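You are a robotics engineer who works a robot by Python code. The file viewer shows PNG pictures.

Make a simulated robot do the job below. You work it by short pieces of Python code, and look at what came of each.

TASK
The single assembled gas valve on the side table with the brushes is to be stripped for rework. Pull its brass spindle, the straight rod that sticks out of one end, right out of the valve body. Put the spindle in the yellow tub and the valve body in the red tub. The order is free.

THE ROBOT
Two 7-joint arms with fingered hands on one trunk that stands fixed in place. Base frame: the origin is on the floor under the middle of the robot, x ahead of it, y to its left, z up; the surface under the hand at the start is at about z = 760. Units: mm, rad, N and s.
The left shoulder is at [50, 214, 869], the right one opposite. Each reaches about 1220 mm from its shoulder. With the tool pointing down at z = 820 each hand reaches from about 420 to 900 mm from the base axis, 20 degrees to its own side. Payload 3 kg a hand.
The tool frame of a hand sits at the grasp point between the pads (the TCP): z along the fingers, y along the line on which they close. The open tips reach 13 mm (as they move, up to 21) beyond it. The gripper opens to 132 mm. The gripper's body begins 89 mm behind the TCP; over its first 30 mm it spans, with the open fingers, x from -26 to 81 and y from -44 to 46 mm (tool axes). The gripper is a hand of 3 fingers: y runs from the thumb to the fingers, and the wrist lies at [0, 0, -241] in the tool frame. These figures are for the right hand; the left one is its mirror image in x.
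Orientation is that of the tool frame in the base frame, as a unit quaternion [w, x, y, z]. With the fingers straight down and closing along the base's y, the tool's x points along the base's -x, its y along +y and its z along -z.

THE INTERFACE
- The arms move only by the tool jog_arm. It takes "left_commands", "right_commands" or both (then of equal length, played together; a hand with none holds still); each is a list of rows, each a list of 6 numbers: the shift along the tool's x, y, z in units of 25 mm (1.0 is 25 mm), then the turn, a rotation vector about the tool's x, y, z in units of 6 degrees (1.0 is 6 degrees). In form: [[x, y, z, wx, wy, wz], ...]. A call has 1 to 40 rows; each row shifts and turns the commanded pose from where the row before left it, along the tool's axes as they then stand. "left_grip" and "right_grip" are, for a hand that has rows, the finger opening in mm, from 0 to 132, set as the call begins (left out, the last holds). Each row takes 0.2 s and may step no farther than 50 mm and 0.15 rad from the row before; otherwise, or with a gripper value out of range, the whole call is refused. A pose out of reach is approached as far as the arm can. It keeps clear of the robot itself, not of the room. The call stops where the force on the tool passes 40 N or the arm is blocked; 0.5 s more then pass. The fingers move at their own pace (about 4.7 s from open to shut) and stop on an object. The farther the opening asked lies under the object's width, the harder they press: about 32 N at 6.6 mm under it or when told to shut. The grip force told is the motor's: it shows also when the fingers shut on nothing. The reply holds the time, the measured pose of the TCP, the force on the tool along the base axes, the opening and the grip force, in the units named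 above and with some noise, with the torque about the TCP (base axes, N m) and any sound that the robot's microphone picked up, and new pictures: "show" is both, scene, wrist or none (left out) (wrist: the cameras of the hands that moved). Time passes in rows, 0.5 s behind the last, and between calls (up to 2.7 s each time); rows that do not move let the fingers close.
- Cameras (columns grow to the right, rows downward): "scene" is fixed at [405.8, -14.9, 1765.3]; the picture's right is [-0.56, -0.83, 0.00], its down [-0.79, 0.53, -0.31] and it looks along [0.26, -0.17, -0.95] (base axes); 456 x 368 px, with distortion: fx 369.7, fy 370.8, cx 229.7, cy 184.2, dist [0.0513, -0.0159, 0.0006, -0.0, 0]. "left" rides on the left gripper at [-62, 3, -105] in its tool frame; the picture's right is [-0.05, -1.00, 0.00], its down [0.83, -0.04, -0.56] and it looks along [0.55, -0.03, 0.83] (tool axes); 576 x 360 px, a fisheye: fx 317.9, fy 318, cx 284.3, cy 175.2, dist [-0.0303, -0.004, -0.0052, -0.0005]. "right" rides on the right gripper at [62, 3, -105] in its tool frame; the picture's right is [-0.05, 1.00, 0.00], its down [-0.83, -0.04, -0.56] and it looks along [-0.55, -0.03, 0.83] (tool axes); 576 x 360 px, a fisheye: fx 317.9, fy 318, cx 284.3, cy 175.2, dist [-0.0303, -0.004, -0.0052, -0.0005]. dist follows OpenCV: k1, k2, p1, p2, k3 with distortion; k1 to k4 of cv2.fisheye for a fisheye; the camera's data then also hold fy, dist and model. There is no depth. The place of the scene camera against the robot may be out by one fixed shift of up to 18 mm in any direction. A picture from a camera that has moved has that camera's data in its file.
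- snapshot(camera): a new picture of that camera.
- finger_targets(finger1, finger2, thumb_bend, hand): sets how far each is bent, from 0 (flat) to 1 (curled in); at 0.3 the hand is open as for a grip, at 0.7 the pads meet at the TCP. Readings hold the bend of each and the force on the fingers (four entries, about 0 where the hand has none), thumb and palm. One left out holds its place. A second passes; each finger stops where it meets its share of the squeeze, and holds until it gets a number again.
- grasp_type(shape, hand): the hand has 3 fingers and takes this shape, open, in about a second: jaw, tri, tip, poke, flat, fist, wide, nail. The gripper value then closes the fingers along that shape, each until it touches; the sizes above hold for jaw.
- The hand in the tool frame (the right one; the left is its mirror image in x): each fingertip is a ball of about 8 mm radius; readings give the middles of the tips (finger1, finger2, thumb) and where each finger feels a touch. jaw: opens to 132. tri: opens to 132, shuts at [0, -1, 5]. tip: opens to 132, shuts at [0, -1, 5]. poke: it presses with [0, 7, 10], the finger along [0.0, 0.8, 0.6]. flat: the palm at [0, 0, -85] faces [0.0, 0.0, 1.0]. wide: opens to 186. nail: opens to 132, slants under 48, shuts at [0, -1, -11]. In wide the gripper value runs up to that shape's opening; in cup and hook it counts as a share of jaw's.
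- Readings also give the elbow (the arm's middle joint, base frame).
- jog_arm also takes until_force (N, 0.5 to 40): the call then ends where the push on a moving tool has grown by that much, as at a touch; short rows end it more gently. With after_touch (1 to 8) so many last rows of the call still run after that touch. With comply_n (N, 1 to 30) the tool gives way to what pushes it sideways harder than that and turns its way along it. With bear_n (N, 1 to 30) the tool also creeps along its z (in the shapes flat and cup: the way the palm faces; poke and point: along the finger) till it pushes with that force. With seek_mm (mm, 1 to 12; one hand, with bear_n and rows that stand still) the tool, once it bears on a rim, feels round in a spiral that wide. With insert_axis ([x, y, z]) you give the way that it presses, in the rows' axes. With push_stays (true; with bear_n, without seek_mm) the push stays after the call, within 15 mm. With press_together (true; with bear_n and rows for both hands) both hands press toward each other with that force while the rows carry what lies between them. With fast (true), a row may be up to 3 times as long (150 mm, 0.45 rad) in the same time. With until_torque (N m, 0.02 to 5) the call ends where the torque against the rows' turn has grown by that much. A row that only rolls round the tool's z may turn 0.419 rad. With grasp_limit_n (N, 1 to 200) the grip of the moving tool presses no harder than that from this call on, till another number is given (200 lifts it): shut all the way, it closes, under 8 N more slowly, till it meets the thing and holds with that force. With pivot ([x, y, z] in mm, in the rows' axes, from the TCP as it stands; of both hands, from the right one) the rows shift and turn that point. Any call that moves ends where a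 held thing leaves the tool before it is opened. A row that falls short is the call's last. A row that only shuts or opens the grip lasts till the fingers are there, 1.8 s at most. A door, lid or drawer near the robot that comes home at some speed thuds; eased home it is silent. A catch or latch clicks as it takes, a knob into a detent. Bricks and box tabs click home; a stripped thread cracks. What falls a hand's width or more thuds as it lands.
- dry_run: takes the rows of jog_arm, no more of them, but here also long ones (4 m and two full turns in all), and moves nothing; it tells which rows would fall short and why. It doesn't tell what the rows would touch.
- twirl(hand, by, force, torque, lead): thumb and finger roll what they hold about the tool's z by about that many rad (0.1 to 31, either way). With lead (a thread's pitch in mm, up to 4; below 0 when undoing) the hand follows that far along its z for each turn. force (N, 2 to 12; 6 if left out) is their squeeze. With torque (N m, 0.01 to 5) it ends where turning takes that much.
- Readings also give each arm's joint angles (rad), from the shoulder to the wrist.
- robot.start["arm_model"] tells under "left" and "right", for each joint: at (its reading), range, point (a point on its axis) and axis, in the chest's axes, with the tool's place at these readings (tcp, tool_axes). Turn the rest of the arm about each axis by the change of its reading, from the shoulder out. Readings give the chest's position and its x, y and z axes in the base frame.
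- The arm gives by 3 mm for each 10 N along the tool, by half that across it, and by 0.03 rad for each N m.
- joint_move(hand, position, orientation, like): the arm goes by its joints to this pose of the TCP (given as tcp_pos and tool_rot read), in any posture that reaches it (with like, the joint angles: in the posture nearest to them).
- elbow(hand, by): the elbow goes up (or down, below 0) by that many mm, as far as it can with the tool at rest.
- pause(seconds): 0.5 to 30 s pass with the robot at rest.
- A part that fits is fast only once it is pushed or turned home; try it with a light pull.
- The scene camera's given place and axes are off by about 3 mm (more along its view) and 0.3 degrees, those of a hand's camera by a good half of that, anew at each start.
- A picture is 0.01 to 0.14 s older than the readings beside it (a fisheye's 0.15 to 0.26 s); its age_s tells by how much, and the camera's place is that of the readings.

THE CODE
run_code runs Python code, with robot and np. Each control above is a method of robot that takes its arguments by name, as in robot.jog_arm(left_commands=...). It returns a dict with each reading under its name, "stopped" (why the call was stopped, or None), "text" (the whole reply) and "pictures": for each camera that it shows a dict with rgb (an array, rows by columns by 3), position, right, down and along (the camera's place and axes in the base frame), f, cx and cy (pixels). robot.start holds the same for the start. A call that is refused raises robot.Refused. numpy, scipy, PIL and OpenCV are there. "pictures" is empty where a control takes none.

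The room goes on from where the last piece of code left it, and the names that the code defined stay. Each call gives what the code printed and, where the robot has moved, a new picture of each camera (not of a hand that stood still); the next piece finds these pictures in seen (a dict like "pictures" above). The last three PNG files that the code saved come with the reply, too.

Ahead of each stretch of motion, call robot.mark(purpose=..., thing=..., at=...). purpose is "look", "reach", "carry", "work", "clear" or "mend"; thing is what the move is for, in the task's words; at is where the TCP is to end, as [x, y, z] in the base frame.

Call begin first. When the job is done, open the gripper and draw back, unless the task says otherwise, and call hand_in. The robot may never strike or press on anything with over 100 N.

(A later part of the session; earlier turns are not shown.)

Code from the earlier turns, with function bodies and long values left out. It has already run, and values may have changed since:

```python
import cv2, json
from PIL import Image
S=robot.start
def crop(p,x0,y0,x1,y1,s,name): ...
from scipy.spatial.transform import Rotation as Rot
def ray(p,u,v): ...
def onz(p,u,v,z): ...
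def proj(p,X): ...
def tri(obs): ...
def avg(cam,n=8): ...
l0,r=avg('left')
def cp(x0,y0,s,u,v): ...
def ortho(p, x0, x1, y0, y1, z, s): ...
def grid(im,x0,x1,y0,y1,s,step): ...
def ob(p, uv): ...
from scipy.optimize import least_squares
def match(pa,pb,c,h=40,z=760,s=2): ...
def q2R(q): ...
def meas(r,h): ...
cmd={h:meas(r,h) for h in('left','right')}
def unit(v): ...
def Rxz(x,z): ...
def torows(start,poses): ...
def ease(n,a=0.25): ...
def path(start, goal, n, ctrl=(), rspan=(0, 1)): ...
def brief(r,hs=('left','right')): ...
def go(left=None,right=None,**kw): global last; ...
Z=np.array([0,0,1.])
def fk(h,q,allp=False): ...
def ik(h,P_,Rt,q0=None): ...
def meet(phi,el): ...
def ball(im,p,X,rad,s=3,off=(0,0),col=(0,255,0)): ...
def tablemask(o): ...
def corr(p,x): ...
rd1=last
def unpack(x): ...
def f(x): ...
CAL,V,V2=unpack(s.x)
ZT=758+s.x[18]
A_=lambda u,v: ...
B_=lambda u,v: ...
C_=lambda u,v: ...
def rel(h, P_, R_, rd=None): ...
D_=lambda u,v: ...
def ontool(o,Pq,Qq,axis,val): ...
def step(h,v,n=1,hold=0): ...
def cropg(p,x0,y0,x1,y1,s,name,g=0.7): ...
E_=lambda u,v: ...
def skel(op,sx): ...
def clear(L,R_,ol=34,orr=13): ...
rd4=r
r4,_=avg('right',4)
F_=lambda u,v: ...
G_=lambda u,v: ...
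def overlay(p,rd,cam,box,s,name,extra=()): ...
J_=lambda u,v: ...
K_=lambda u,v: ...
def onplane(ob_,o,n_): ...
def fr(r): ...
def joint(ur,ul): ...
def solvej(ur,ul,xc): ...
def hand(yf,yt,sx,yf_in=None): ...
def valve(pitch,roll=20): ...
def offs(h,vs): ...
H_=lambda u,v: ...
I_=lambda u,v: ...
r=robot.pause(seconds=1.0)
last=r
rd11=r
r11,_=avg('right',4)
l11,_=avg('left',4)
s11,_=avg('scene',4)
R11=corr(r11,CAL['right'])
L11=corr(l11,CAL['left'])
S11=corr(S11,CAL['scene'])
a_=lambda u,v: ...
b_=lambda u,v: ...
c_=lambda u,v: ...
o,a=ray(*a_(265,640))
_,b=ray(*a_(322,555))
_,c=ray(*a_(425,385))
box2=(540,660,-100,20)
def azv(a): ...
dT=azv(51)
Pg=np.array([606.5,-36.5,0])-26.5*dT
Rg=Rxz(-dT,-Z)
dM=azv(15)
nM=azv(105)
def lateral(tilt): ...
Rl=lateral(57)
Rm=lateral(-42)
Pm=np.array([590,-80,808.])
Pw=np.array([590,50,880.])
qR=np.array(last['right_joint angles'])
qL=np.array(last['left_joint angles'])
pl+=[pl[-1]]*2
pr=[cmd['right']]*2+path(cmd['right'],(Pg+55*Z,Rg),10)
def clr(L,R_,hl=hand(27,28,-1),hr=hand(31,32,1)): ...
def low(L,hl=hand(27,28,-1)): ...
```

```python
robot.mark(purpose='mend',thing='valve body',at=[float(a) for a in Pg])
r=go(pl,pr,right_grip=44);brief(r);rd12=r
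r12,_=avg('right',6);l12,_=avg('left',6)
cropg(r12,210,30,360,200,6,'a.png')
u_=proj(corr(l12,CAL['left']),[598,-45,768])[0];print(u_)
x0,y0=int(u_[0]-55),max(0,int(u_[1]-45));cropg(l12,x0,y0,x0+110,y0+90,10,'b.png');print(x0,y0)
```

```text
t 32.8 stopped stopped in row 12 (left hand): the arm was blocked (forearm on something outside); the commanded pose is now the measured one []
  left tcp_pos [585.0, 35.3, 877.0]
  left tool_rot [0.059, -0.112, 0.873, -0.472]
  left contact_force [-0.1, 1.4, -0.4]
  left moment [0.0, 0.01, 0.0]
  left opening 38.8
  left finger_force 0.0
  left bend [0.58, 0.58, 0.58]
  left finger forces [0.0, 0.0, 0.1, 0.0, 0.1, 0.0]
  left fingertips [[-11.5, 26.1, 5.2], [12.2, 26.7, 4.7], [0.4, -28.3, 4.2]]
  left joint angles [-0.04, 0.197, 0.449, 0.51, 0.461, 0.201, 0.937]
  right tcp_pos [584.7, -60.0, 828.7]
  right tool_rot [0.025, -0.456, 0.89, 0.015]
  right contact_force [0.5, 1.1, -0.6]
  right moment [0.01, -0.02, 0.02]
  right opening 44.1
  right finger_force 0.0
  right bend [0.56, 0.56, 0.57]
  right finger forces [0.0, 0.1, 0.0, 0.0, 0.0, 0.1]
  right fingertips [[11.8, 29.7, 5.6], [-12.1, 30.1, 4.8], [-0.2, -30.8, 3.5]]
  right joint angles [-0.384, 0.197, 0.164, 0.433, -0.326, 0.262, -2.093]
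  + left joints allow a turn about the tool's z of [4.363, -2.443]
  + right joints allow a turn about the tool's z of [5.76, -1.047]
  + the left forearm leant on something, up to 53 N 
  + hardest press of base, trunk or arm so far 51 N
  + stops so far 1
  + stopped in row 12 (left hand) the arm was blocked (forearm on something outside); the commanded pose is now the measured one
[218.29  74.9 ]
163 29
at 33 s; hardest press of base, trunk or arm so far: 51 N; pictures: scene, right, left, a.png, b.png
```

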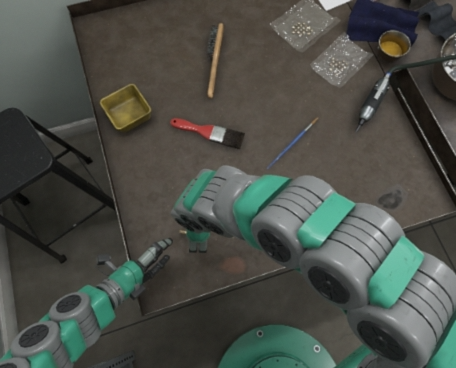

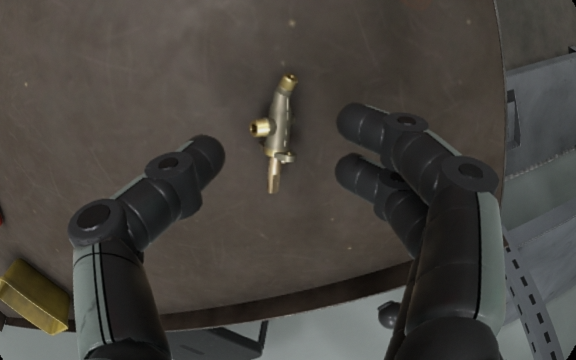

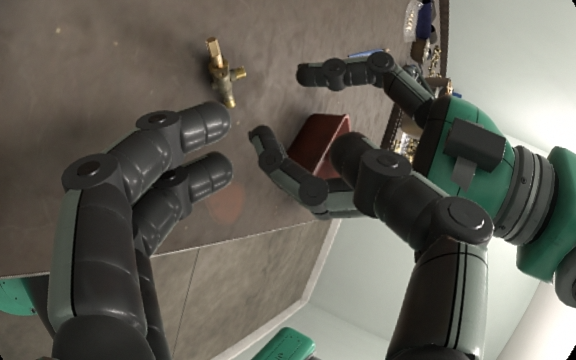

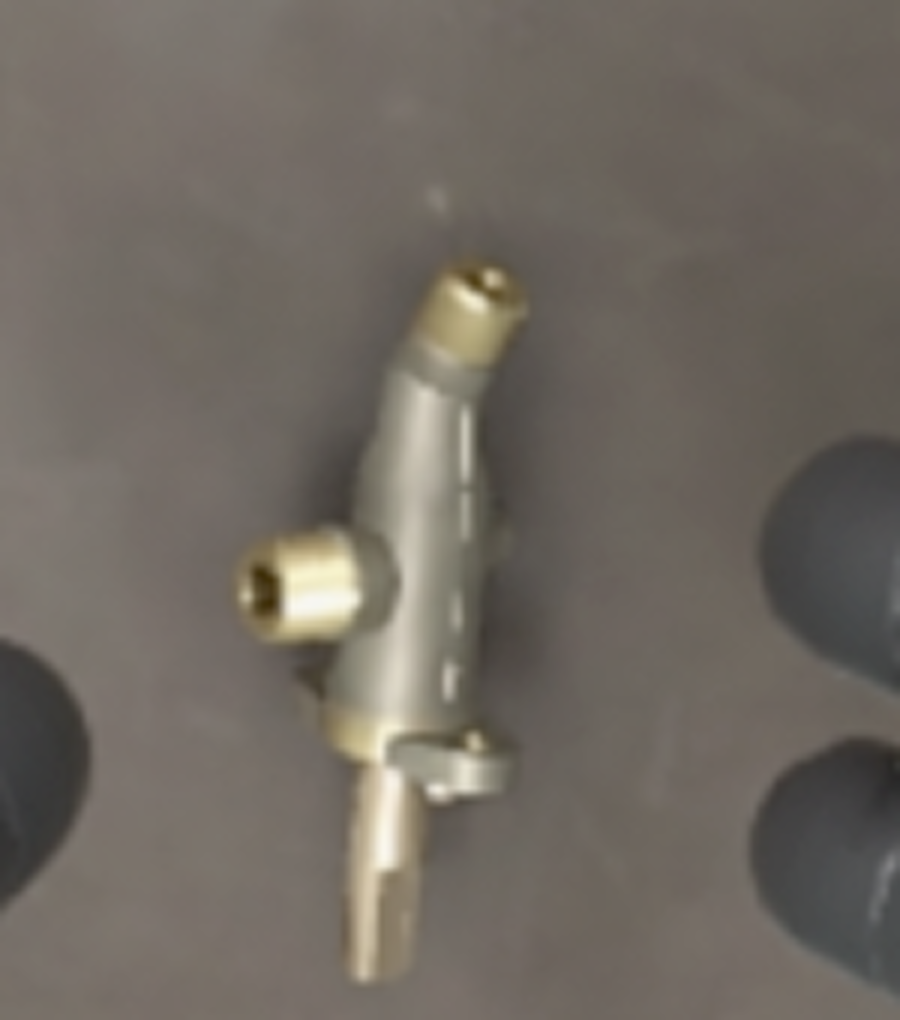

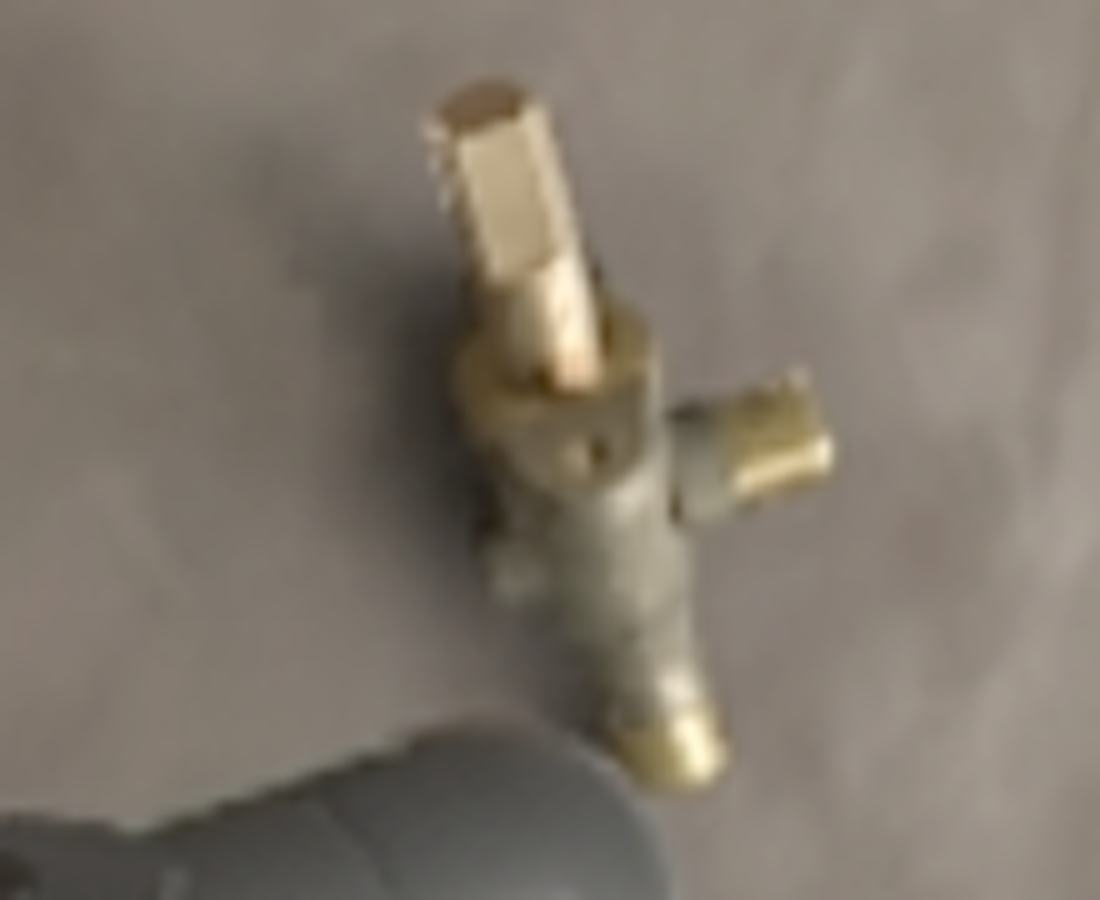

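```python
print(rd12['text'])
L0=V2['l0']
for n,uv in dict(postA=(220,52),postB=(119,47)).items(): print(n,[onz(L0,*uv,z) for z in(0,50,100)])
for rd in(S,rd1,rd4,rd11,rd12):
    P_,Q_=meas(rd,'left');print(rd['left_elbow'],P_-241*Q_[:,2],P_-180*Q_[:,2])
s12,_=avg('scene',4)
cropg(s12,0,230,200,368,6,'a.png',0.6);cropg(l0,0,0,288,360,3,'b.png',0.6);cropg(r4,330,0,576,360,3,'c.png',0.6)
```

```text
t: 32.8
left_tcp_pos: [585.0, 35.3, 877.0]
left_tool_rot: [0.059, -0.112, 0.873, -0.472]
left_contact_force: [-0.1, 1.4, -0.4]
left_moment: [0.0, 0.01, 0.0]
left_opening: 38.8
left_finger_force: 0.0
left_shape: tip
left_bend: [0.58, 0.58, 0.58]
left_finger forces: [0.0, 0.0, 0.1, 0.0, 0.1, 0.0]
left_fingertips: [[-11.5, 26.1, 5.2], [12.2, 26.7, 4.7], [0.4, -28.3, 4.2]]
left_joint angles: [-0.04, 0.197, 0.449, 0.51, 0.461, 0.201, 0.937]
left_elbow: [390.7, 377.6, 1212.2]
right_tcp_pos: [584.7, -60.0, 828.7]
right_tool_rot: [0.025, -0.456, 0.89, 0.015]
right_contact_force: [0.5, 1.1, -0.6]
right_moment: [0.01, -0.02, 0.02]
right_opening: 44.1
right_finger_force: 0.0
right_shape: jaw
right_bend: [0.56, 0.56, 0.57]
right_finger forces: [0.0, 0.1, 0.0, 0.0, 0.0, 0.1]
right_fingertips: [[11.8, 29.7, 5.6], [-12.1, 30.1, 4.8], [-0.2, -30.8, 3.5]]
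right_joint angles: [-0.384, 0.197, 0.164, 0.433, -0.326, 0.262, -2.093]
right_elbow: [426.3, -147.5, 1302.1]
left joints allow a turn about the tool's z of: [4.363, -2.443]
right joints allow a turn about the tool's z of: [5.76, -1.047]
the left forearm leant on something, up to 53 N
chest position: [-0.0, -0.5, 953.2]
chest axes: [[1.0, 0.0005, 0.0], [-0.0005, 1.0, 0.0], [0.0, 0.0, 1.0]]
hardest press of base, trunk or arm so far: 51 N
stops so far: 1
stopped in row 12 (left hand): the arm was blocked (forearm on something outside); the commanded pose is now the measured one
postA [array([474.13, 432.3 ,   0.  ]), array([482.54, 420.75,  50.  ]), array([490.96, 409.21, 100.  ])]
postB [array([593.58, 826.27,   0.  ]), array([596.68, 797.19,  50.  ]), array([599.78, 768.12, 100.  ])]
[372.9, 194.7, 1404.2] [ 602.88  182.35 1260.1 ] [ 602.76  182.37 1199.1 ]
[519.6, 275.6, 1237.8] [ 728.06  235.76 1098.09] [ 704.88  195.32 1058.73]
[514.5, 265.8, 1176.3] [679.79 182.67 982.79] [658.33 132.79 955.  ]
[519.1, 227.0, 1177.7] [667.77 140.41 967.01] [647.88  94.31 932.36]
[390.7, 377.6, 1212.2] [ 534.74  230.54 1009.04] [547.46 181.12 975.62]
at 33 s; hardest press of base, trunk or arm so far: 51 N; pictures: a.png, b.png, c.png
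```

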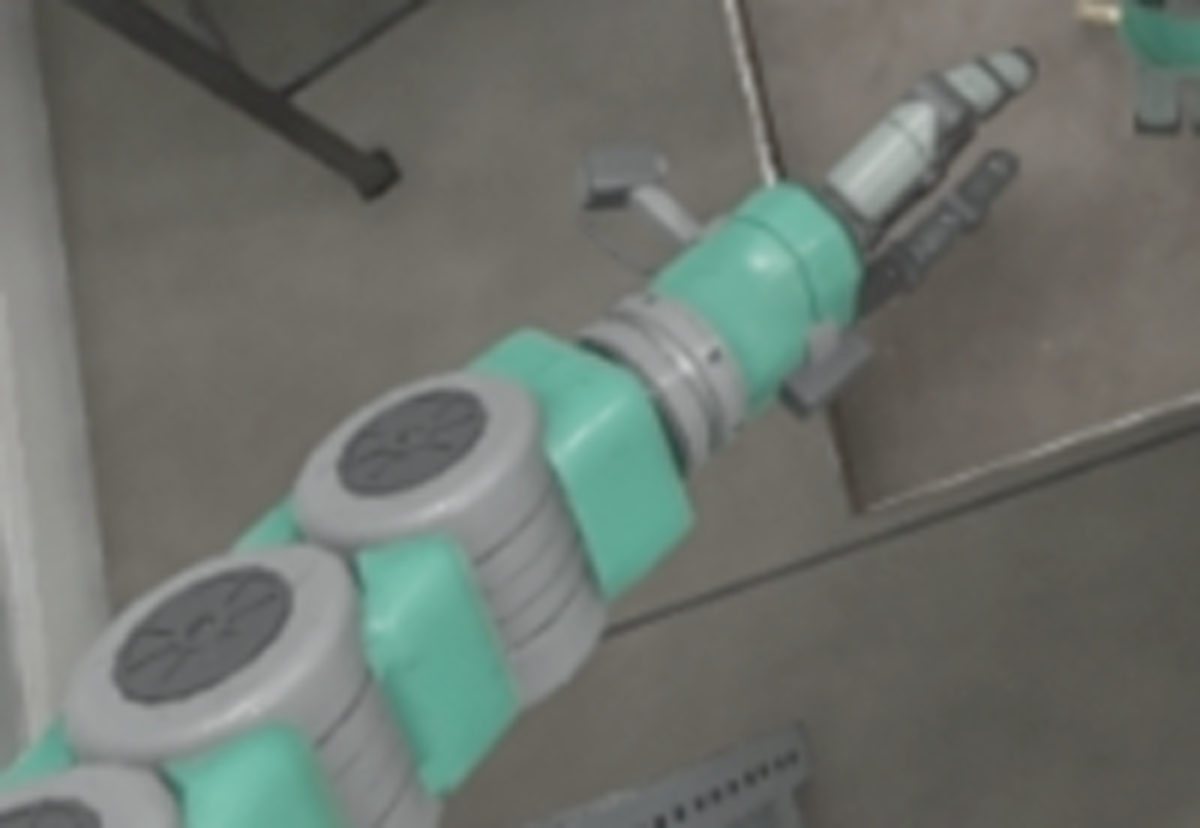

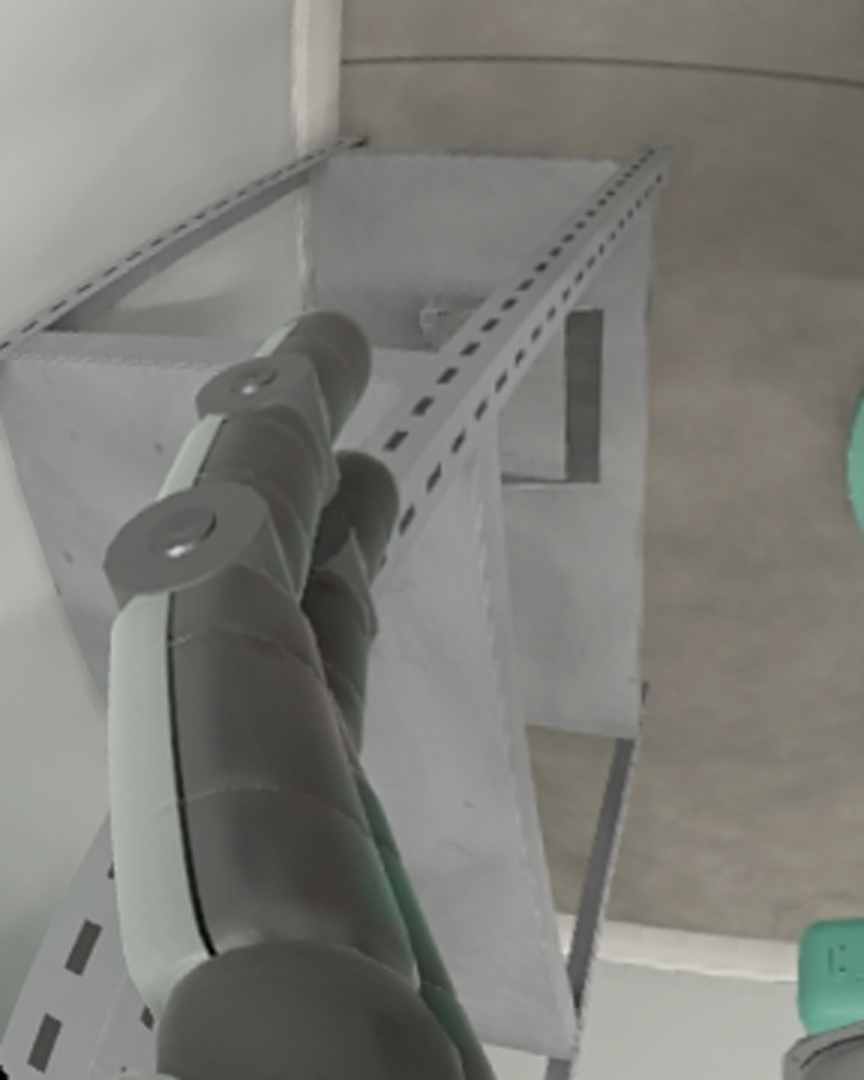

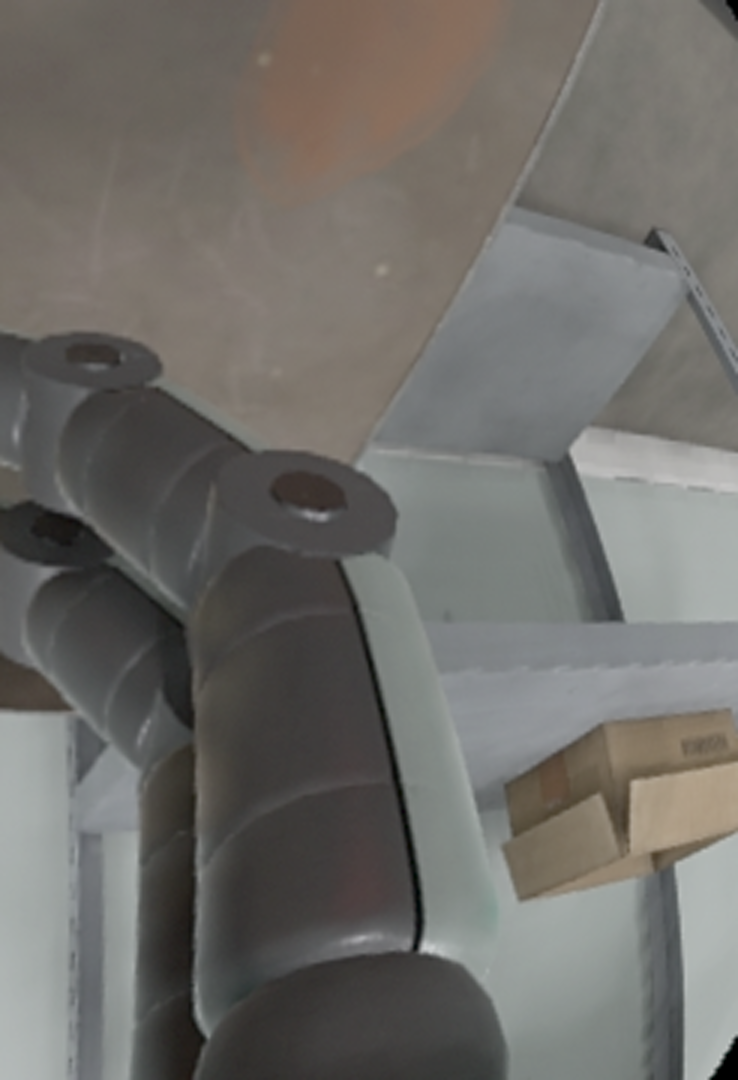

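```python
R12=corr(r12,CAL['right']);L12=corr(l12,CAL['left'])
a_=lambda u,v:(R12,*cp(210,30,6,u,v));b_=lambda u,v:(L12,*cp(163,29,10,u,v))
PR,QR=meas(rd12,'right');W={}
for n,o in dict(port=[a_(262,590),b_(812,420)],portstep=[a_(330,580),b_(727,450)],tip=[a_(379,972),b_(482,108)],flatstep=[a_(398,868),b_(520,275)],earhole=[a_(474,775),b_(588,452)],collar=[a_(398,748),b_(550,358)],nozzle=[a_(485,285),b_(682,780)],nozstep=[a_(450,360),b_(660,712)],stub=[a_(497,545),b_(495,572)]).items():
    X,e=tri(o);W[n]=X;print(n,X,e,QR.T@(X-PR))
print('speck',onz(*a_(435,198),ZT))
# body axis from silhouettes
def plane(o1,o2):
    o,a=ray(*o1);_,b=ray(*o2);return o,unit(np.cross(a,b))
o,n_=plane(b_(482,108),b_(608,600))
for uv in[(379,972),(398,748),(407,660),(424,500),(433,410)]:
    X=onplane(a_(*uv),o,n_);print(uv,X,QR.T@(X-PR))
```

```text
port [604.86 -59.01 781.31] [1.0, 1.0] [ -9.81 -15.97  47.98]
portstep [601.41 -54.41 777.08] [0.7, 0.7] [-11.28 -10.5   52.32]
tip [625.06 -18.53 780.61] [1.0, 1.0] [-54.35  -8.72  51.3 ]
flatstep [614.69 -26.67 779.53] [2.0, 2.0] [-41.64  -5.07  51.66]
earhole [601.83 -32.49 782.78] [1.0, 1.0] [-29.61   1.99  47.73]
collar [608.15 -35.41 775.19] [1.5, 1.5] [-30.49  -4.88  55.35]
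nozzle [573.6  -65.33 769.25] [1.7, 1.7] [14.25  5.66 58.75]
nozstep [580.   -61.47 769.26] [2.2, 2.2] [ 7.39  2.73 59.12]
stub [590.21 -42.85 765.8 ] [1.2, 1.2] [-13.46   5.3   63.81]
speck [575.51 -72.52 758.76]
(379, 972) [626.97 -17.69 779.12] [-56.05  -9.79  52.89]
(398, 748) [610.85 -34.33 772.45] [-32.78  -6.46  58.23]
(407, 660) [604.7  -40.5  770.09] [-24.06  -5.08  60.09]
(424, 500) [593.83 -51.35 765.96] [-8.69 -2.61 63.34]
(433, 410) [587.93 -57.34 763.63] [-0.26 -1.32 65.19]
at 33 s; hardest press of base, trunk or arm so far: 51 N; pictures: none, as the robot has not moved
```

```python
Cw=np.array([609.3,-35.0,773.7]);dV=unit([0.675,0.695,0.255])
def latgrip(dV,rho):
    up=unit(Z-dV*dV[2]);n=np.cross(up,dV);a=np.radians(rho)
    return Rxz(-dV,-(up*np.cos(a)+n*np.sin(a)))
QLg=latgrip(dV,12);PLg=Cw+10*dV-4*QLg[:,2]
# hand to hand room at the hand-over, in the valve's frame
for yaw in(0,6.5):
  for ang in(60,70,80,90):
    row=[]
    for s_,tilt in((-26.5,0),(-28.7,0),(-28.7,5)):
        ex=np.array([1.,0,0]);A=latgrip(ex,ang/2);A=A@Rot.from_rotvec([0,0,np.radians(yaw)]).as_matrix()
        B=latgrip(ex,-ang/2)@Rot.from_rotvec([0,-np.radians(tilt),0]).as_matrix()
        row.append([round(clr((10*ex-4*A[:,2],A),(s_*ex-4*B[:,2],B),hand(9,10,-1),h_),1) for h_ in(hand(11,12,1),hand(22,23,1))])
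    print(yaw,ang,row,A[0,1].round(2),B[0,2].round(2))
dM=azv(10);Rm=latgrip(dM,-38);PRw=np.array([585,-130,850.])
pl=path(cmd['left'],(PLg-40*QLg[:,2],QLg),14,ctrl=[PLg-100*QLg[:,2]]);pl=[cmd['left']]*2+pl
pr=path(cmd['right'],(PRw,Rm),11);pr+=[pr[-1]]*5
print([round(clr(a,b)) for a,b in zip(pl,pr)],clr((PLg,QLg),pr[-1]),low((PLg,QLg),hand(20,21,-1)))
for h,ps in(('left',pl),('right',pr)): print(np.linalg.norm(np.array(torows(cmd[h],ps))[:,3:],axis=1).max()*np.radians(6))
print(robot.dry_run(left_commands=torows(cmd['left'],pl+[(PLg,QLg)]),right_commands=torows(cmd['right'],pr+[pr[-1]]))['text'])
qL=np.array(last['left_joint angles']);q=qL
for P_,Q_ in pl[1::2]:
    q,e=ik('left',P_,Q_,q);print(q,fk('left',q,True)[2][3])
```

```text
0 60 [[np.float64(0.8), np.float64(1.3)], [np.float64(2.6), np.float64(3.3)], [np.float64(3.2), np.float64(4.0)]] 0.0 0.09
0 70 [[np.float64(1.1), np.float64(1.0)], [np.float64(3.3), np.float64(3.2)], [np.float64(4.2), np.float64(6.9)]] 0.0 0.09
0 80 [[np.float64(0.7), np.float64(0.7)], [np.float64(2.9), np.float64(2.9)], [np.float64(5.3), np.float64(7.0)]] 0.0 0.09
0 90 [[np.float64(0.5), np.float64(0.4)], [np.float64(2.7), np.float64(2.6)], [np.float64(6.3), np.float64(6.5)]] 0.0 0.09
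6.5 60 [[np.float64(-2.7), np.float64(-2.7)], [np.float64(-0.5), np.float64(-0.6)], [np.float64(4.6), np.float64(4.6)]] 0.11 0.09
6.5 70 [[np.float64(-3.4), np.float64(-3.3)], [np.float64(-1.3), np.float64(-1.1)], [np.float64(3.4), np.float64(3.4)]] 0.11 0.09
6.5 80 [[np.float64(-4.2), np.float64(-3.9)], [np.float64(-2.1), np.float64(-1.7)], [np.float64(2.3), np.float64(2.3)]] 0.11 0.09
6.5 90 [[np.float64(-4.5), np.float64(-4.6)], [np.float64(-2.3), np.float64(-2.5)], [np.float64(1.6), np.float64(1.5)]] 0.11 0.09
[39, 42, 44, 45, 45, 44, 41, 40, 40, 37, 32, 24, 21, 21, 21, 22] 17.64996102138185 761.2730497252167
0.0976283366564908
0.11983087998049073
every row is in reach
left fingertips at the last pose, as now bent (base frame): [[606.0, -1.0, 774.0], [590.0, -17.0, 768.0], [634.0, -49.0, 783.0]]
right fingertips at the last pose, as now bent (base frame): [[570.0, -106.0, 864.0], [593.0, -102.0, 865.0], [590.0, -152.0, 828.0]]
[-0.11  0.27  0.46  0.44  0.51  0.26  0.84] [ 412.88  371.46 1208.36]
[-0.12  0.26  0.46  0.45  0.51  0.23  0.87] [ 414.2   365.38 1215.63]
[-0.17  0.25  0.42  0.47  0.55  0.15  0.97] [ 422.6   337.39 1237.67]
[-0.23  0.24  0.35  0.48  0.66  0.08  1.1 ] [ 437.64  284.07 1264.8 ]
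[-0.26  0.24  0.21  0.49  0.92  0.04  1.16] [ 449.2   211.46 1288.34]
[-0.32  0.26  0.17  0.5   1.34 -0.03  0.93] [ 453.62  165.24 1280.84]
[-0.4   0.27  0.17  0.49  1.57 -0.08  0.82] [ 455.38  130.61 1264.8 ]
[-0.42  0.28  0.17  0.48  1.64 -0.1   0.79] [ 455.63  119.   1258.33]
at 33 s; hardest press of base, trunk or arm so far: 51 N; pictures: scene
```

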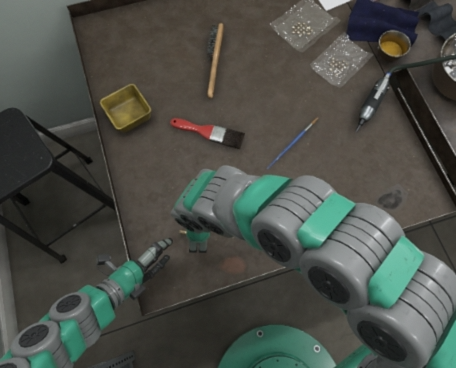

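```python
robot.mark(purpose='mend',thing='left elbow clear of the rack',at=[float(a) for a in cmd['left'][0]])
r=robot.elbow(hand='left',by=60);last=r;print(r['text'])
```

```text
t: 34.5
left_tcp_pos: [585.1, 35.3, 877.2]
left_tool_rot: [0.061, -0.113, 0.873, -0.471]
left_contact_force: [0.1, 0.9, -0.3]
left_moment: [-0.04, -0.03, 0.03]
left_opening: 38.8
left_finger_force: 0.0
left_shape: tip
left_bend: [0.58, 0.58, 0.58]
left_finger forces: [0.0, 0.0, 0.0, 0.1, 0.0, 0.0]
left_fingertips: [[-11.5, 26.1, 5.2], [12.2, 26.7, 4.7], [0.4, -28.3, 4.2]]
left_joint angles: [0.14, 0.206, 0.093, 0.527, 1.236, 0.302, 0.527]
left_elbow: [422.0, 306.7, 1256.6]
right_tcp_pos: [584.7, -60.1, 828.8]
right_tool_rot: [0.025, -0.456, 0.89, 0.015]
right_contact_force: [-0.6, -0.1, -0.1]
right_moment: [-0.01, -0.02, -0.05]
right_opening: 44.1
right_finger_force: 0.1
right_shape: jaw
right_bend: [0.56, 0.56, 0.57]
right_finger forces: [0.0, 0.1, 0.0, 0.1, 0.0, 0.0]
right_fingertips: [[11.8, 29.7, 5.6], [-12.1, 30.1, 4.8], [-0.2, -30.8, 3.5]]
right_joint angles: [-0.386, 0.197, 0.164, 0.433, -0.326, 0.262, -2.094]
right_elbow: [426.3, -147.5, 1302.1]
chest position: [-0.0, -0.5, 953.2]
chest axes: [[1.0, 0.0, 0.0], [0.0, 1.0, 0.0], [0.0, 0.0, 1.0]]
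hardest press of base, trunk or arm so far: 51 N
stops so far: 1
at 34 s; hardest press of base, trunk or arm so far: 51 N; pictures: scene
```

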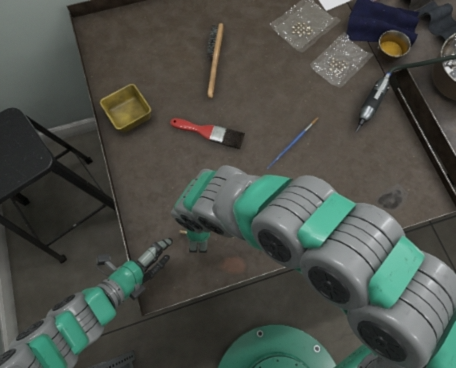

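```python
cmd['left']=meas(last,'left');cmd['right']=meas(last,'right')
QLg=latgrip(dV,12)@Rot.from_rotvec([0,np.radians(5),0]).as_matrix();print(QLg[:,2],QLg[:,2]@dV)
PLg=Cw+10*dV-4*QLg[:,2]
PRw=np.array([585,-138,850.])
pl=path(cmd['left'],(PLg-32*QLg[:,2],QLg),16,ctrl=[PLg-100*QLg[:,2]])
pr=path(cmd['right'],(PRw,Rm),11);pr+=[pr[-1]]*5
print([round(clr(a,b)) for a,b in zip(pl,pr)],clr((PLg,QLg),pr[-1]),low((PLg,QLg),hand(20,21,-1)))
t=robot.dry_run(left_commands=torows(cmd['left'],pl),right_commands=torows(cmd['right'],pr))['text'];print(t)
if 'every row is in reach' in t:
    robot.mark(purpose='reach',thing='brass spindle',at=[float(a) for a in PLg])
    r=go(pl,pr,left_grip=26,right_grip=30);brief(r);rd13=r;print(r['left_elbow'],r['right_elbow'])
def around(p,cam,X,w,h,s,name,g=0.7):
    q=corr(p,CAL[cam]);u_=proj(q,X)[0];x0,y0=max(0,int(u_[0]-w/2)),max(0,int(u_[1]-h/2));cropg(p,x0,y0,x0+w,y0+h,s,name,g)
    return lambda u,v:(q,*cp(x0,y0,s,u,v))
r13,_=avg('right',6);l13,_=avg('left',6)
a_=around(r13,'right',Cw-8*dV,120,110,8,'a.png');b_=around(l13,'left',Cw-8*dV,150,170,6,'b.png')
```

```text
[ 0.26 -0.03 -0.96] -0.08715574274765825
[38, 39, 38, 37, 36, 38, 37, 41, 43, 44, 39, 37, 37, 38, 38, 38] 33.01568647934046 762.2396771522589
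every row is in reach
left fingertips at the last pose, as now bent (base frame): [[598.0, 0.0, 804.0], [581.0, -17.0, 800.0], [625.0, -48.0, 814.0]]
right fingertips at the last pose, as now bent (base frame): [[570.0, -114.0, 864.0], [593.0, -110.0, 865.0], [590.0, -160.0, 828.0]]
t 38.1 stopped None []
  left tcp_pos [606.5, -26.6, 813.2]
  left tool_rot [0.119, -0.367, 0.92, -0.064]
  left contact_force [-0.7, -0.1, 0.1]
  left moment [0.01, 0.02, 0.01]
  left opening 26.1
  left finger_force 0.1
  left bend [0.63, 0.62, 0.62]
  left finger forces [0.0, 0.1, 0.0, 0.1, 0.0, 0.0]
  left fingertips [[-12.0, 20.2, 5.4], [12.8, 20.8, 4.7], [0.1, -22.4, 4.6]]
  left joint angles [-0.073, 0.169, -0.511, 0.428, 1.168, 0.244, 2.215]
  right tcp_pos [586.4, -138.8, 848.9]
  right tool_rot [-0.031, -0.082, 0.942, 0.323]
  right contact_force [0.5, -0.6, -0.9]
  right moment [0.0, -0.01, -0.02]
  right opening 29.7
  right finger_force 0.1
  right bend [0.61, 0.61, 0.61]
  right finger forces [0.0, 0.0, 0.1, 0.0, 0.0, 0.0]
  right fingertips [[12.0, 22.8, 4.2], [-11.7, 23.1, 5.0], [-0.2, -24.7, 4.5]]
  right joint angles [-0.26, 0.216, 0.49, 0.351, -0.171, 0.398, -1.984]
  + left joints allow a turn about the tool's z of [6.283, -0.698]
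  + right joints allow a turn about the tool's z of [5.411, -1.047]
  + hardest press of base, trunk or arm so far 51 N
  + stops so far 1
[336.6, -30.3, 1243.2] [426.9, -356.6, 1232.4]
at 38 s; hardest press of base, trunk or arm so far: 51 N; pictures: scene, right, left, a.png, b.png
```

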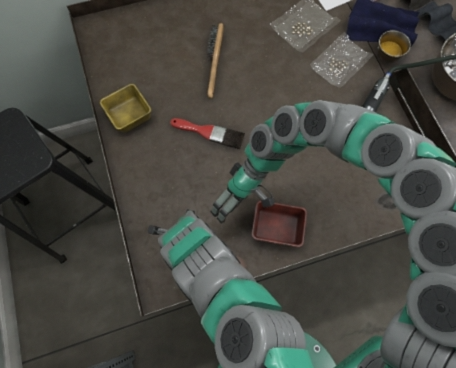

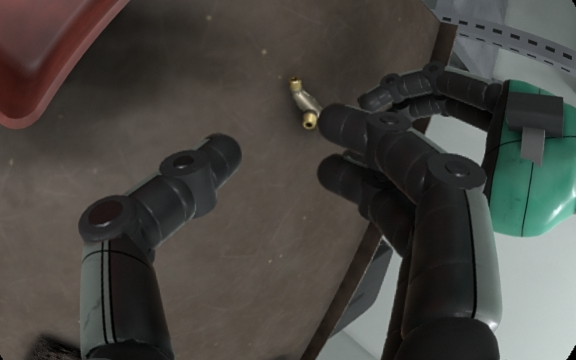

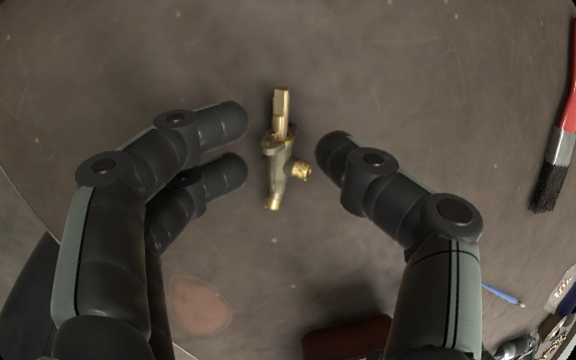

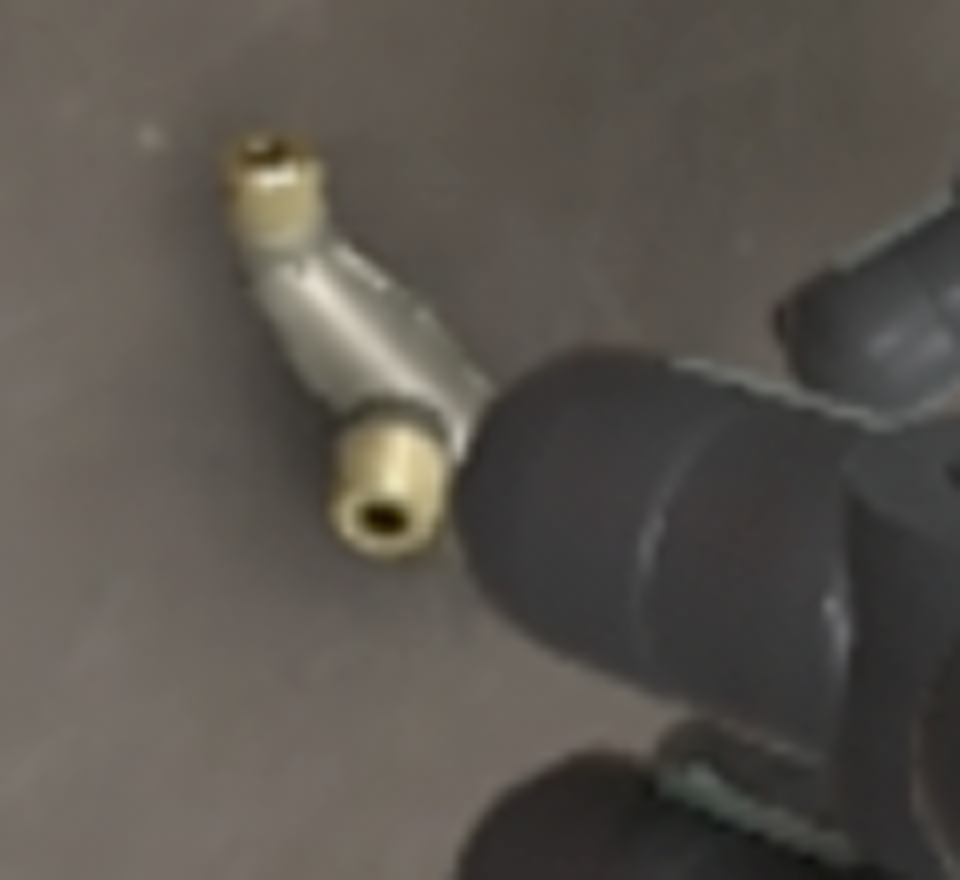

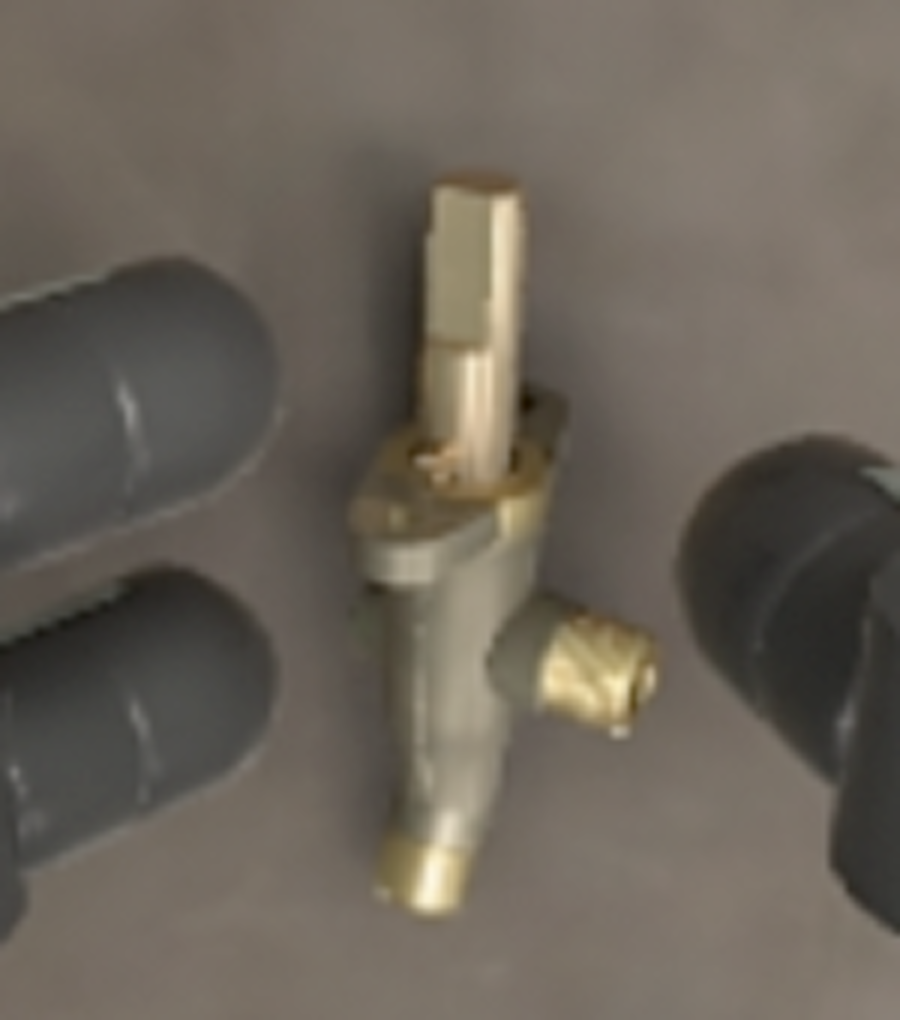

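```python
VW={'L11':L11,'L12':L12,'R12':R12,'L13':b_(0,0)[0],'R13':a_(0,0)[0]}
k11=lambda u,v:('L11',*cp(100,55,10,u,v));k12=lambda u,v:('L12',*cp(163,29,10,u,v));m12=lambda u,v:('R12',*cp(210,30,6,u,v))
k13=lambda u,v:('L13',*b_(u,v)[1:]);m13=lambda u,v:('R13',*a_(u,v)[1:])
OB=dict(tip=[k11(185,425),k12(482,108),m12(379,975),k13(478,186)],
 collar=[k11(590,400),k12(552,352),m12(396,757),k13(465,457)],
 ear=[k12(588,452),m12(472,788),k13(396,518)],
 port=[k11(1065,192),k12(812,420),m12(262,590),k13(642,684),m13(385,517)],
 step=[k11(440,470),k12(523,270),m12(400,868),k13(457,345)],
 noz=[k12(682,780),m12(485,283),k13(415,900),m13(266,153)],
 speck=[('L11',*cp(60,40,4,624,232)),m12(435,198),m13(150,135)])
def tmatch(VW,pairs,boxT=(490,720,-190,90),z=None):
    z=ZT if z is None else z;O={};M=[]
    for n,p in VW.items():
        o=ortho(p,*boxT,z,3);g=cv2.cvtColor(o,cv2.COLOR_RGB2GRAY).astype(np.float32)
        O[n]=(tablemask(o),cv2.GaussianBlur(g,(0,0),2.0)-cv2.GaussianBlur(g,(0,0),9))
    for a,b in pairs:
        res=[]
        for i in range(70,O[a][1].shape[0]-70,50):
            for j in range(70,O[a][1].shape[1]-70,50):
                if O[a][0][i-50:i+50,j-50:j+50].mean()<0.995 or O[b][0][i-55:i+55,j-55:j+55].mean()<0.995: continue
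                R=cv2.matchTemplate(O[b][1][i-60:i+60,j-60:j+60],O[a][1][i-40:i+40,j-40:j+40],cv2.TM_CCOEFF_NORMED)
                _,m,_,l=cv2.minMaxLoc(R)
                if m<0.7 or min(l)==0 or max(l)==40: continue
                Xa=np.array([boxT[1]-i/3,boxT[3]-j/3,z]);Xb=Xa-np.array([l[1]-20,l[0]-20,0])/3
                M.append((a,b,proj(VW[a],Xa)[0],proj(VW[b],Xb)[0]));res.append(Xb-Xa)
        if res: print(a,b,len(res),np.mean(res,0)[:2],np.std(res,0)[:2])
    return M
M=tmatch(VW,[('L13','R12'),('L13','R13'),('L13','L12'),('L13','L11'),('R12','R13'),('R12','L12')])
names=list(VW);pn=list(OB);X0=np.array([tri([(VW[n],u,v) for n,u,v in OB[k]])[0] for k in pn])
def f(x):
    V={n:corr(VW[n],x[6*i:6*i+6]) for i,n in enumerate(names)};X=x[30:].reshape(-1,3)+X0;e=list(x[:30]/np.tile([1.2]*3+[7]*3,5))
    for k,Xk in zip(pn,X):
        for n,u,v in OB[k]: e+=list((proj(V[n],Xk)[0]-[u,v])/1.0)
    e.append((X[-1,2]-ZT)/0.3)
    for a,b,ua,ub in M[::2]: e+=list((onz(V[a],*ua,ZT)-onz(V[b],*ub,ZT))[:2]/0.4)
    return np.array(e)
s=least_squares(f,np.zeros(30+X0.size),loss='soft_l1',max_nfev=12);print(np.sqrt(np.mean(s.fun**2)));print(s.x[:30].reshape(5,6))
XV=dict(zip(pn,s.x[30:].reshape(-1,3)+X0))
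def truepose(P_,Q_,p,q):
    B=np.stack([p['right'],p['down'],p['along']],1);B2=np.stack([q['right'],q['down'],q['along']],1);T=B2@np.linalg.inv(B)
    return q['position']+T@(P_-p['position']),Rot.from_matrix(T@Q_).as_matrix()
PL,QL=meas(rd13,'left');PLt,QLt=truepose(PL,QL,VW['L13'],corr(VW['L13'],s.x[18:24]));print(PLt-PL)
for k in pn: print(k,XV[k],QLt.T@(XV[k]-PLt))
print(unit(XV['tip']-XV['collar']),np.linalg.norm(XV['tip']-XV['collar']))
```

```text
L13 R12 9 [2.22 2.78] [0.31 0.22]
L13 R13 13 [1.9  0.59] [0.4  0.44]
L13 L12 6 [-1.06 -0.61] [0.12 0.23]
L13 L11 10 [0.17 3.07] [0.17 0.13]
R12 R13 5 [-0.27 -1.87] [0.13 0.16]
R12 L12 9 [-3.44 -3.15] [0.16 0.45]
0.42074450731293456
[[ 0.22 -0.69  0.29  5.12  0.12 -1.27]
 [-0.39 -0.84 -0.32  4.76 -3.55  2.87]
 [ 0.52 -0.9  -0.88  1.68  1.16 -1.45]
 [-0.1  -1.41  0.1   2.74 -0.98 -0.79]
 [ 0.27 -0.36  0.04  3.26  3.43  0.46]]
[ 1.05  1.14 -0.82]
tip [625.89 -18.02 778.85] [-12.15   0.08  37.  ]
collar [609.52 -35.32 773.19] [12.28 -0.43 38.55]
ear [602.69 -31.68 781.56] [13.09  4.99 28.57]
port [605.46 -59.11 779.21] [ 30.52 -16.16  32.32]
step [615.61 -26.46 777.64] [ 1.11  1.03 35.64]
noz [574.2  -65.81 766.09] [59.36  2.34 36.79]
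speck [573.93 -73.1  758.74] [65.87 -1.25 44.01]
[0.67 0.71 0.23] 24.479569191788823
at 38 s; hardest press of base, trunk or arm so far: 51 N; pictures: none, as the robot has not moved
```

```python
for n,uv in dict(f1=(148,387),f2=(160,682),th=(826,582)).items(): print(n,ontool(b_(*uv),PL,QL,2,4.3))
v=np.array([1.2,0.5,34.6]);print('f2 centre z',(PLt+QLt@(v+[12,20.5,4.7]))[2])
robot.mark(purpose='reach',thing='brass spindle',at=[float(a) for a in PL+QL@v])
p,R=cmd['left']
r=go(left=path(cmd['left'],(p+R@v,R),6),until_force=5);brief(r,['left']);rd14=r;print(QL.T@(meas(r,'left')[0]-PL))
r14,_=avg('right',6);l14,_=avg('left',6)
a_=around(r14,'right',Cw-8*dV,150,130,6,'a.png');b_=around(l14,'left',Cw-4*dV,150,170,6,'b.png')
```

```text
f1 [-8.63 20.31  4.3 ]
f2 [13.67 20.34  4.3 ]
th [  3.27 -24.32   4.3 ]
f2 centre z 767.934754918156
t 40.2 stopped None []
  left tcp_pos [615.3, -29.8, 780.1]
  left tool_rot [0.117, -0.367, 0.92, -0.065]
  left contact_force [-0.8, 1.7, 3.9]
  left moment [0.06, 0.07, -0.01]
  left opening 26.3
  left finger_force 0.1
  left bend [0.63, 0.63, 0.62]
  left finger forces [0.1, 3.9, 0.0, 0.1, 0.1, 0.1]
  left fingertips [[-12.0, 20.2, 5.4], [12.2, 20.2, 5.4], [0.1, -22.4, 4.6]]
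  left joint angles [-0.066, 0.197, -0.508, 0.421, 1.162, 0.22, 2.22]
  + left_touch [None, [16.3, 18.9, 13.5], None]
  + left joints allow a turn about the tool's z of [6.283, -0.698]
  + hardest press of base, trunk or arm so far 51 N
  + stops so far 1
[ 1.73 -1.33 34.33]
at 40 s; hardest press of base, trunk or arm so far: 51 N; pictures: scene, left, a.png, b.png
```

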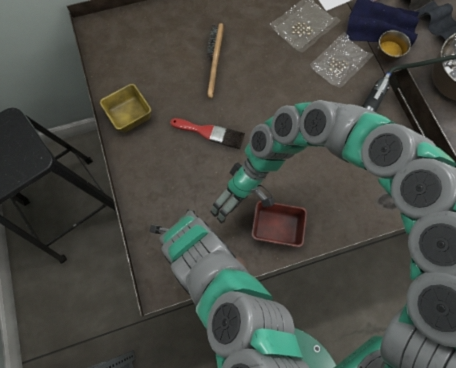

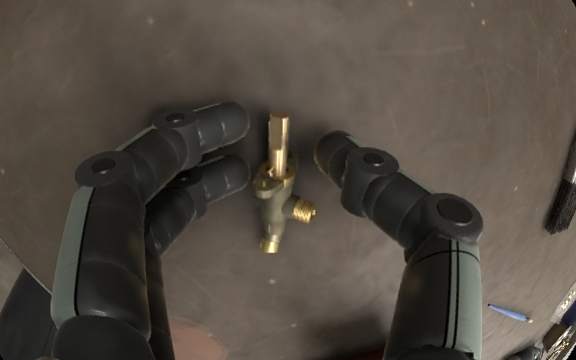

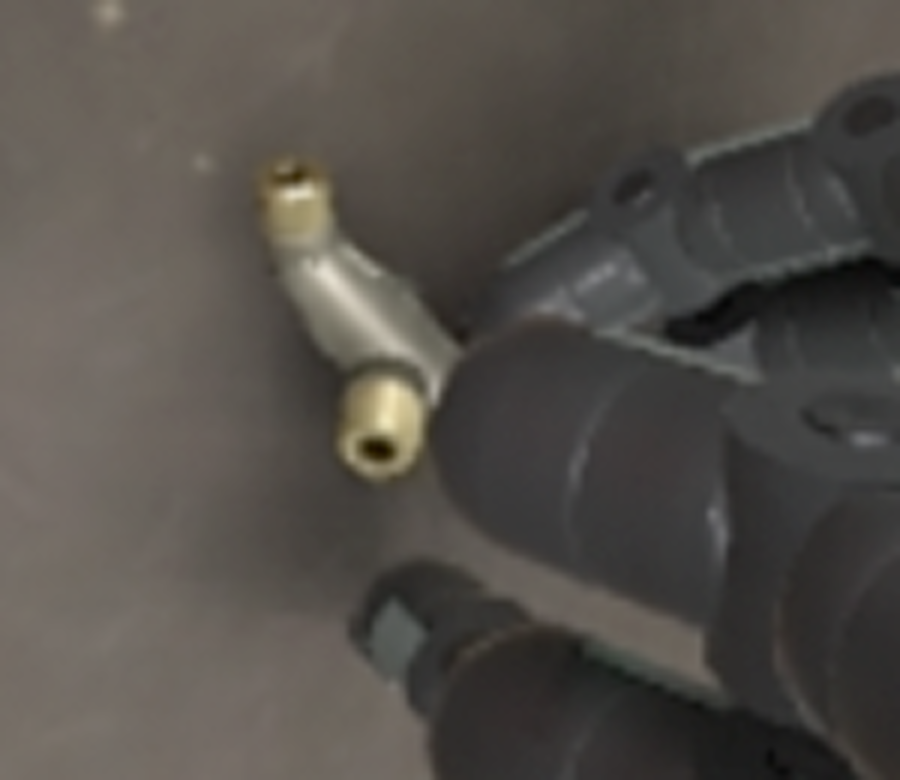

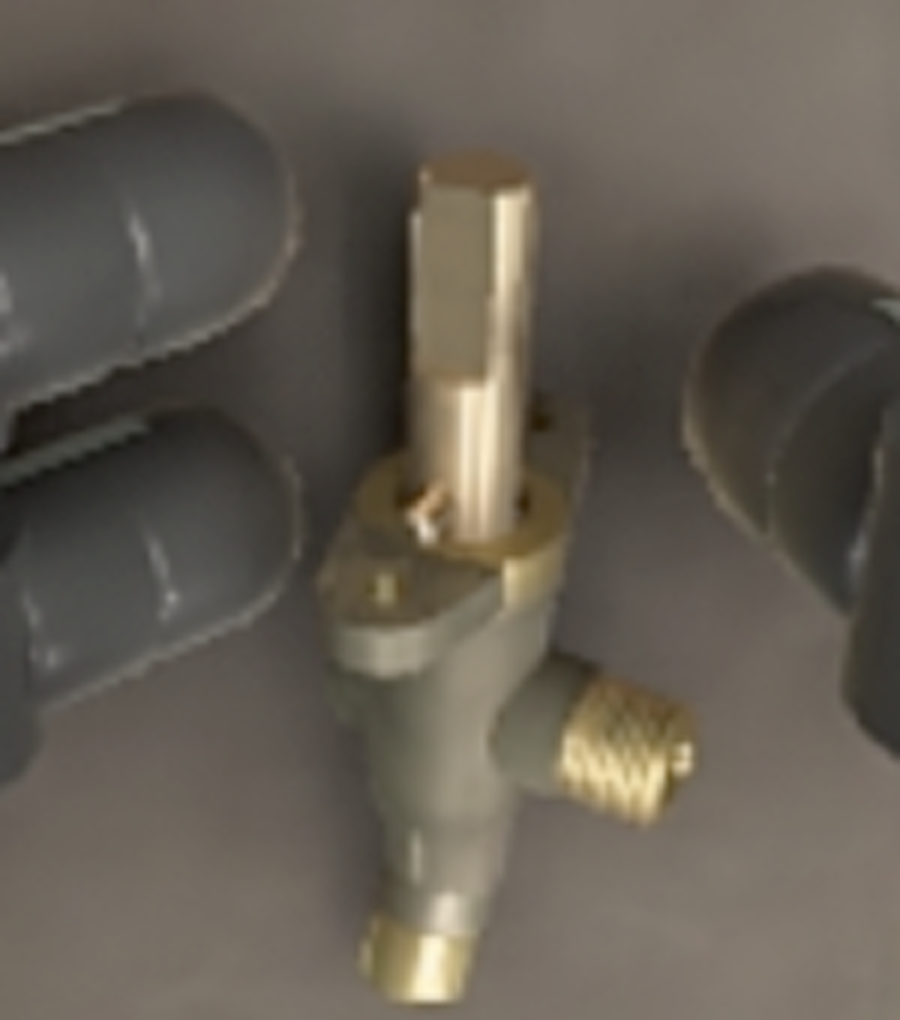

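```python
PL,QL=meas(last,'left')
r=go(left=step('left',[-2.0,1.8,-0.5],1,8),left_grip=0);brief(r,['left']);rd15=r;print(QL.T@(meas(r,'left')[0]-PL))
r15,_=avg('right',6);l15,_=avg('left',6)
a_=around(r15,'right',Cw-8*dV,150,130,6,'a.png');b_=around(l15,'left',Cw-4*dV,150,170,6,'b.png')
```

```text
t 42.2 stopped stopped in row 9 (left hand): the held thing left the tool; the commanded pose is now the measured one []
  left tcp_pos [615.2, -26.5, 777.5]
  left tool_rot [0.117, -0.367, 0.92, -0.065]
  left contact_force [-0.4, -0.6, 0.0]
  left moment [-0.02, -0.01, -0.02]
  left opening 0.1
  left finger_force 31.4
  left bend [0.72, 0.72, 0.71]
  left finger forces [0.0, 0.0, 0.0, 0.0, 0.0, 0.1]
  left fingertips [[-11.3, 2.5, 4.5], [11.5, 2.9, 3.5], [-0.9, 0.1, 1.7]]
  left joint angles [-0.073, 0.199, -0.501, 0.426, 1.168, 0.216, 2.203]
  + left_mean force [-0.07, 0.17, 0.96]
  + right_mean force [-0.06, 0.16, -0.03]
  + left joints allow a turn about the tool's z of [6.283, -0.698]
  + hardest press of base, trunk or arm so far 51 N
  + stops so far 1
  + stopped in row 9 (left hand) the held thing left the tool; the commanded pose is now the measured one
[-1.77  2.98  2.37]
at 42 s; hardest press of base, trunk or arm so far: 51 N; pictures: scene, left, a.png, b.png
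```

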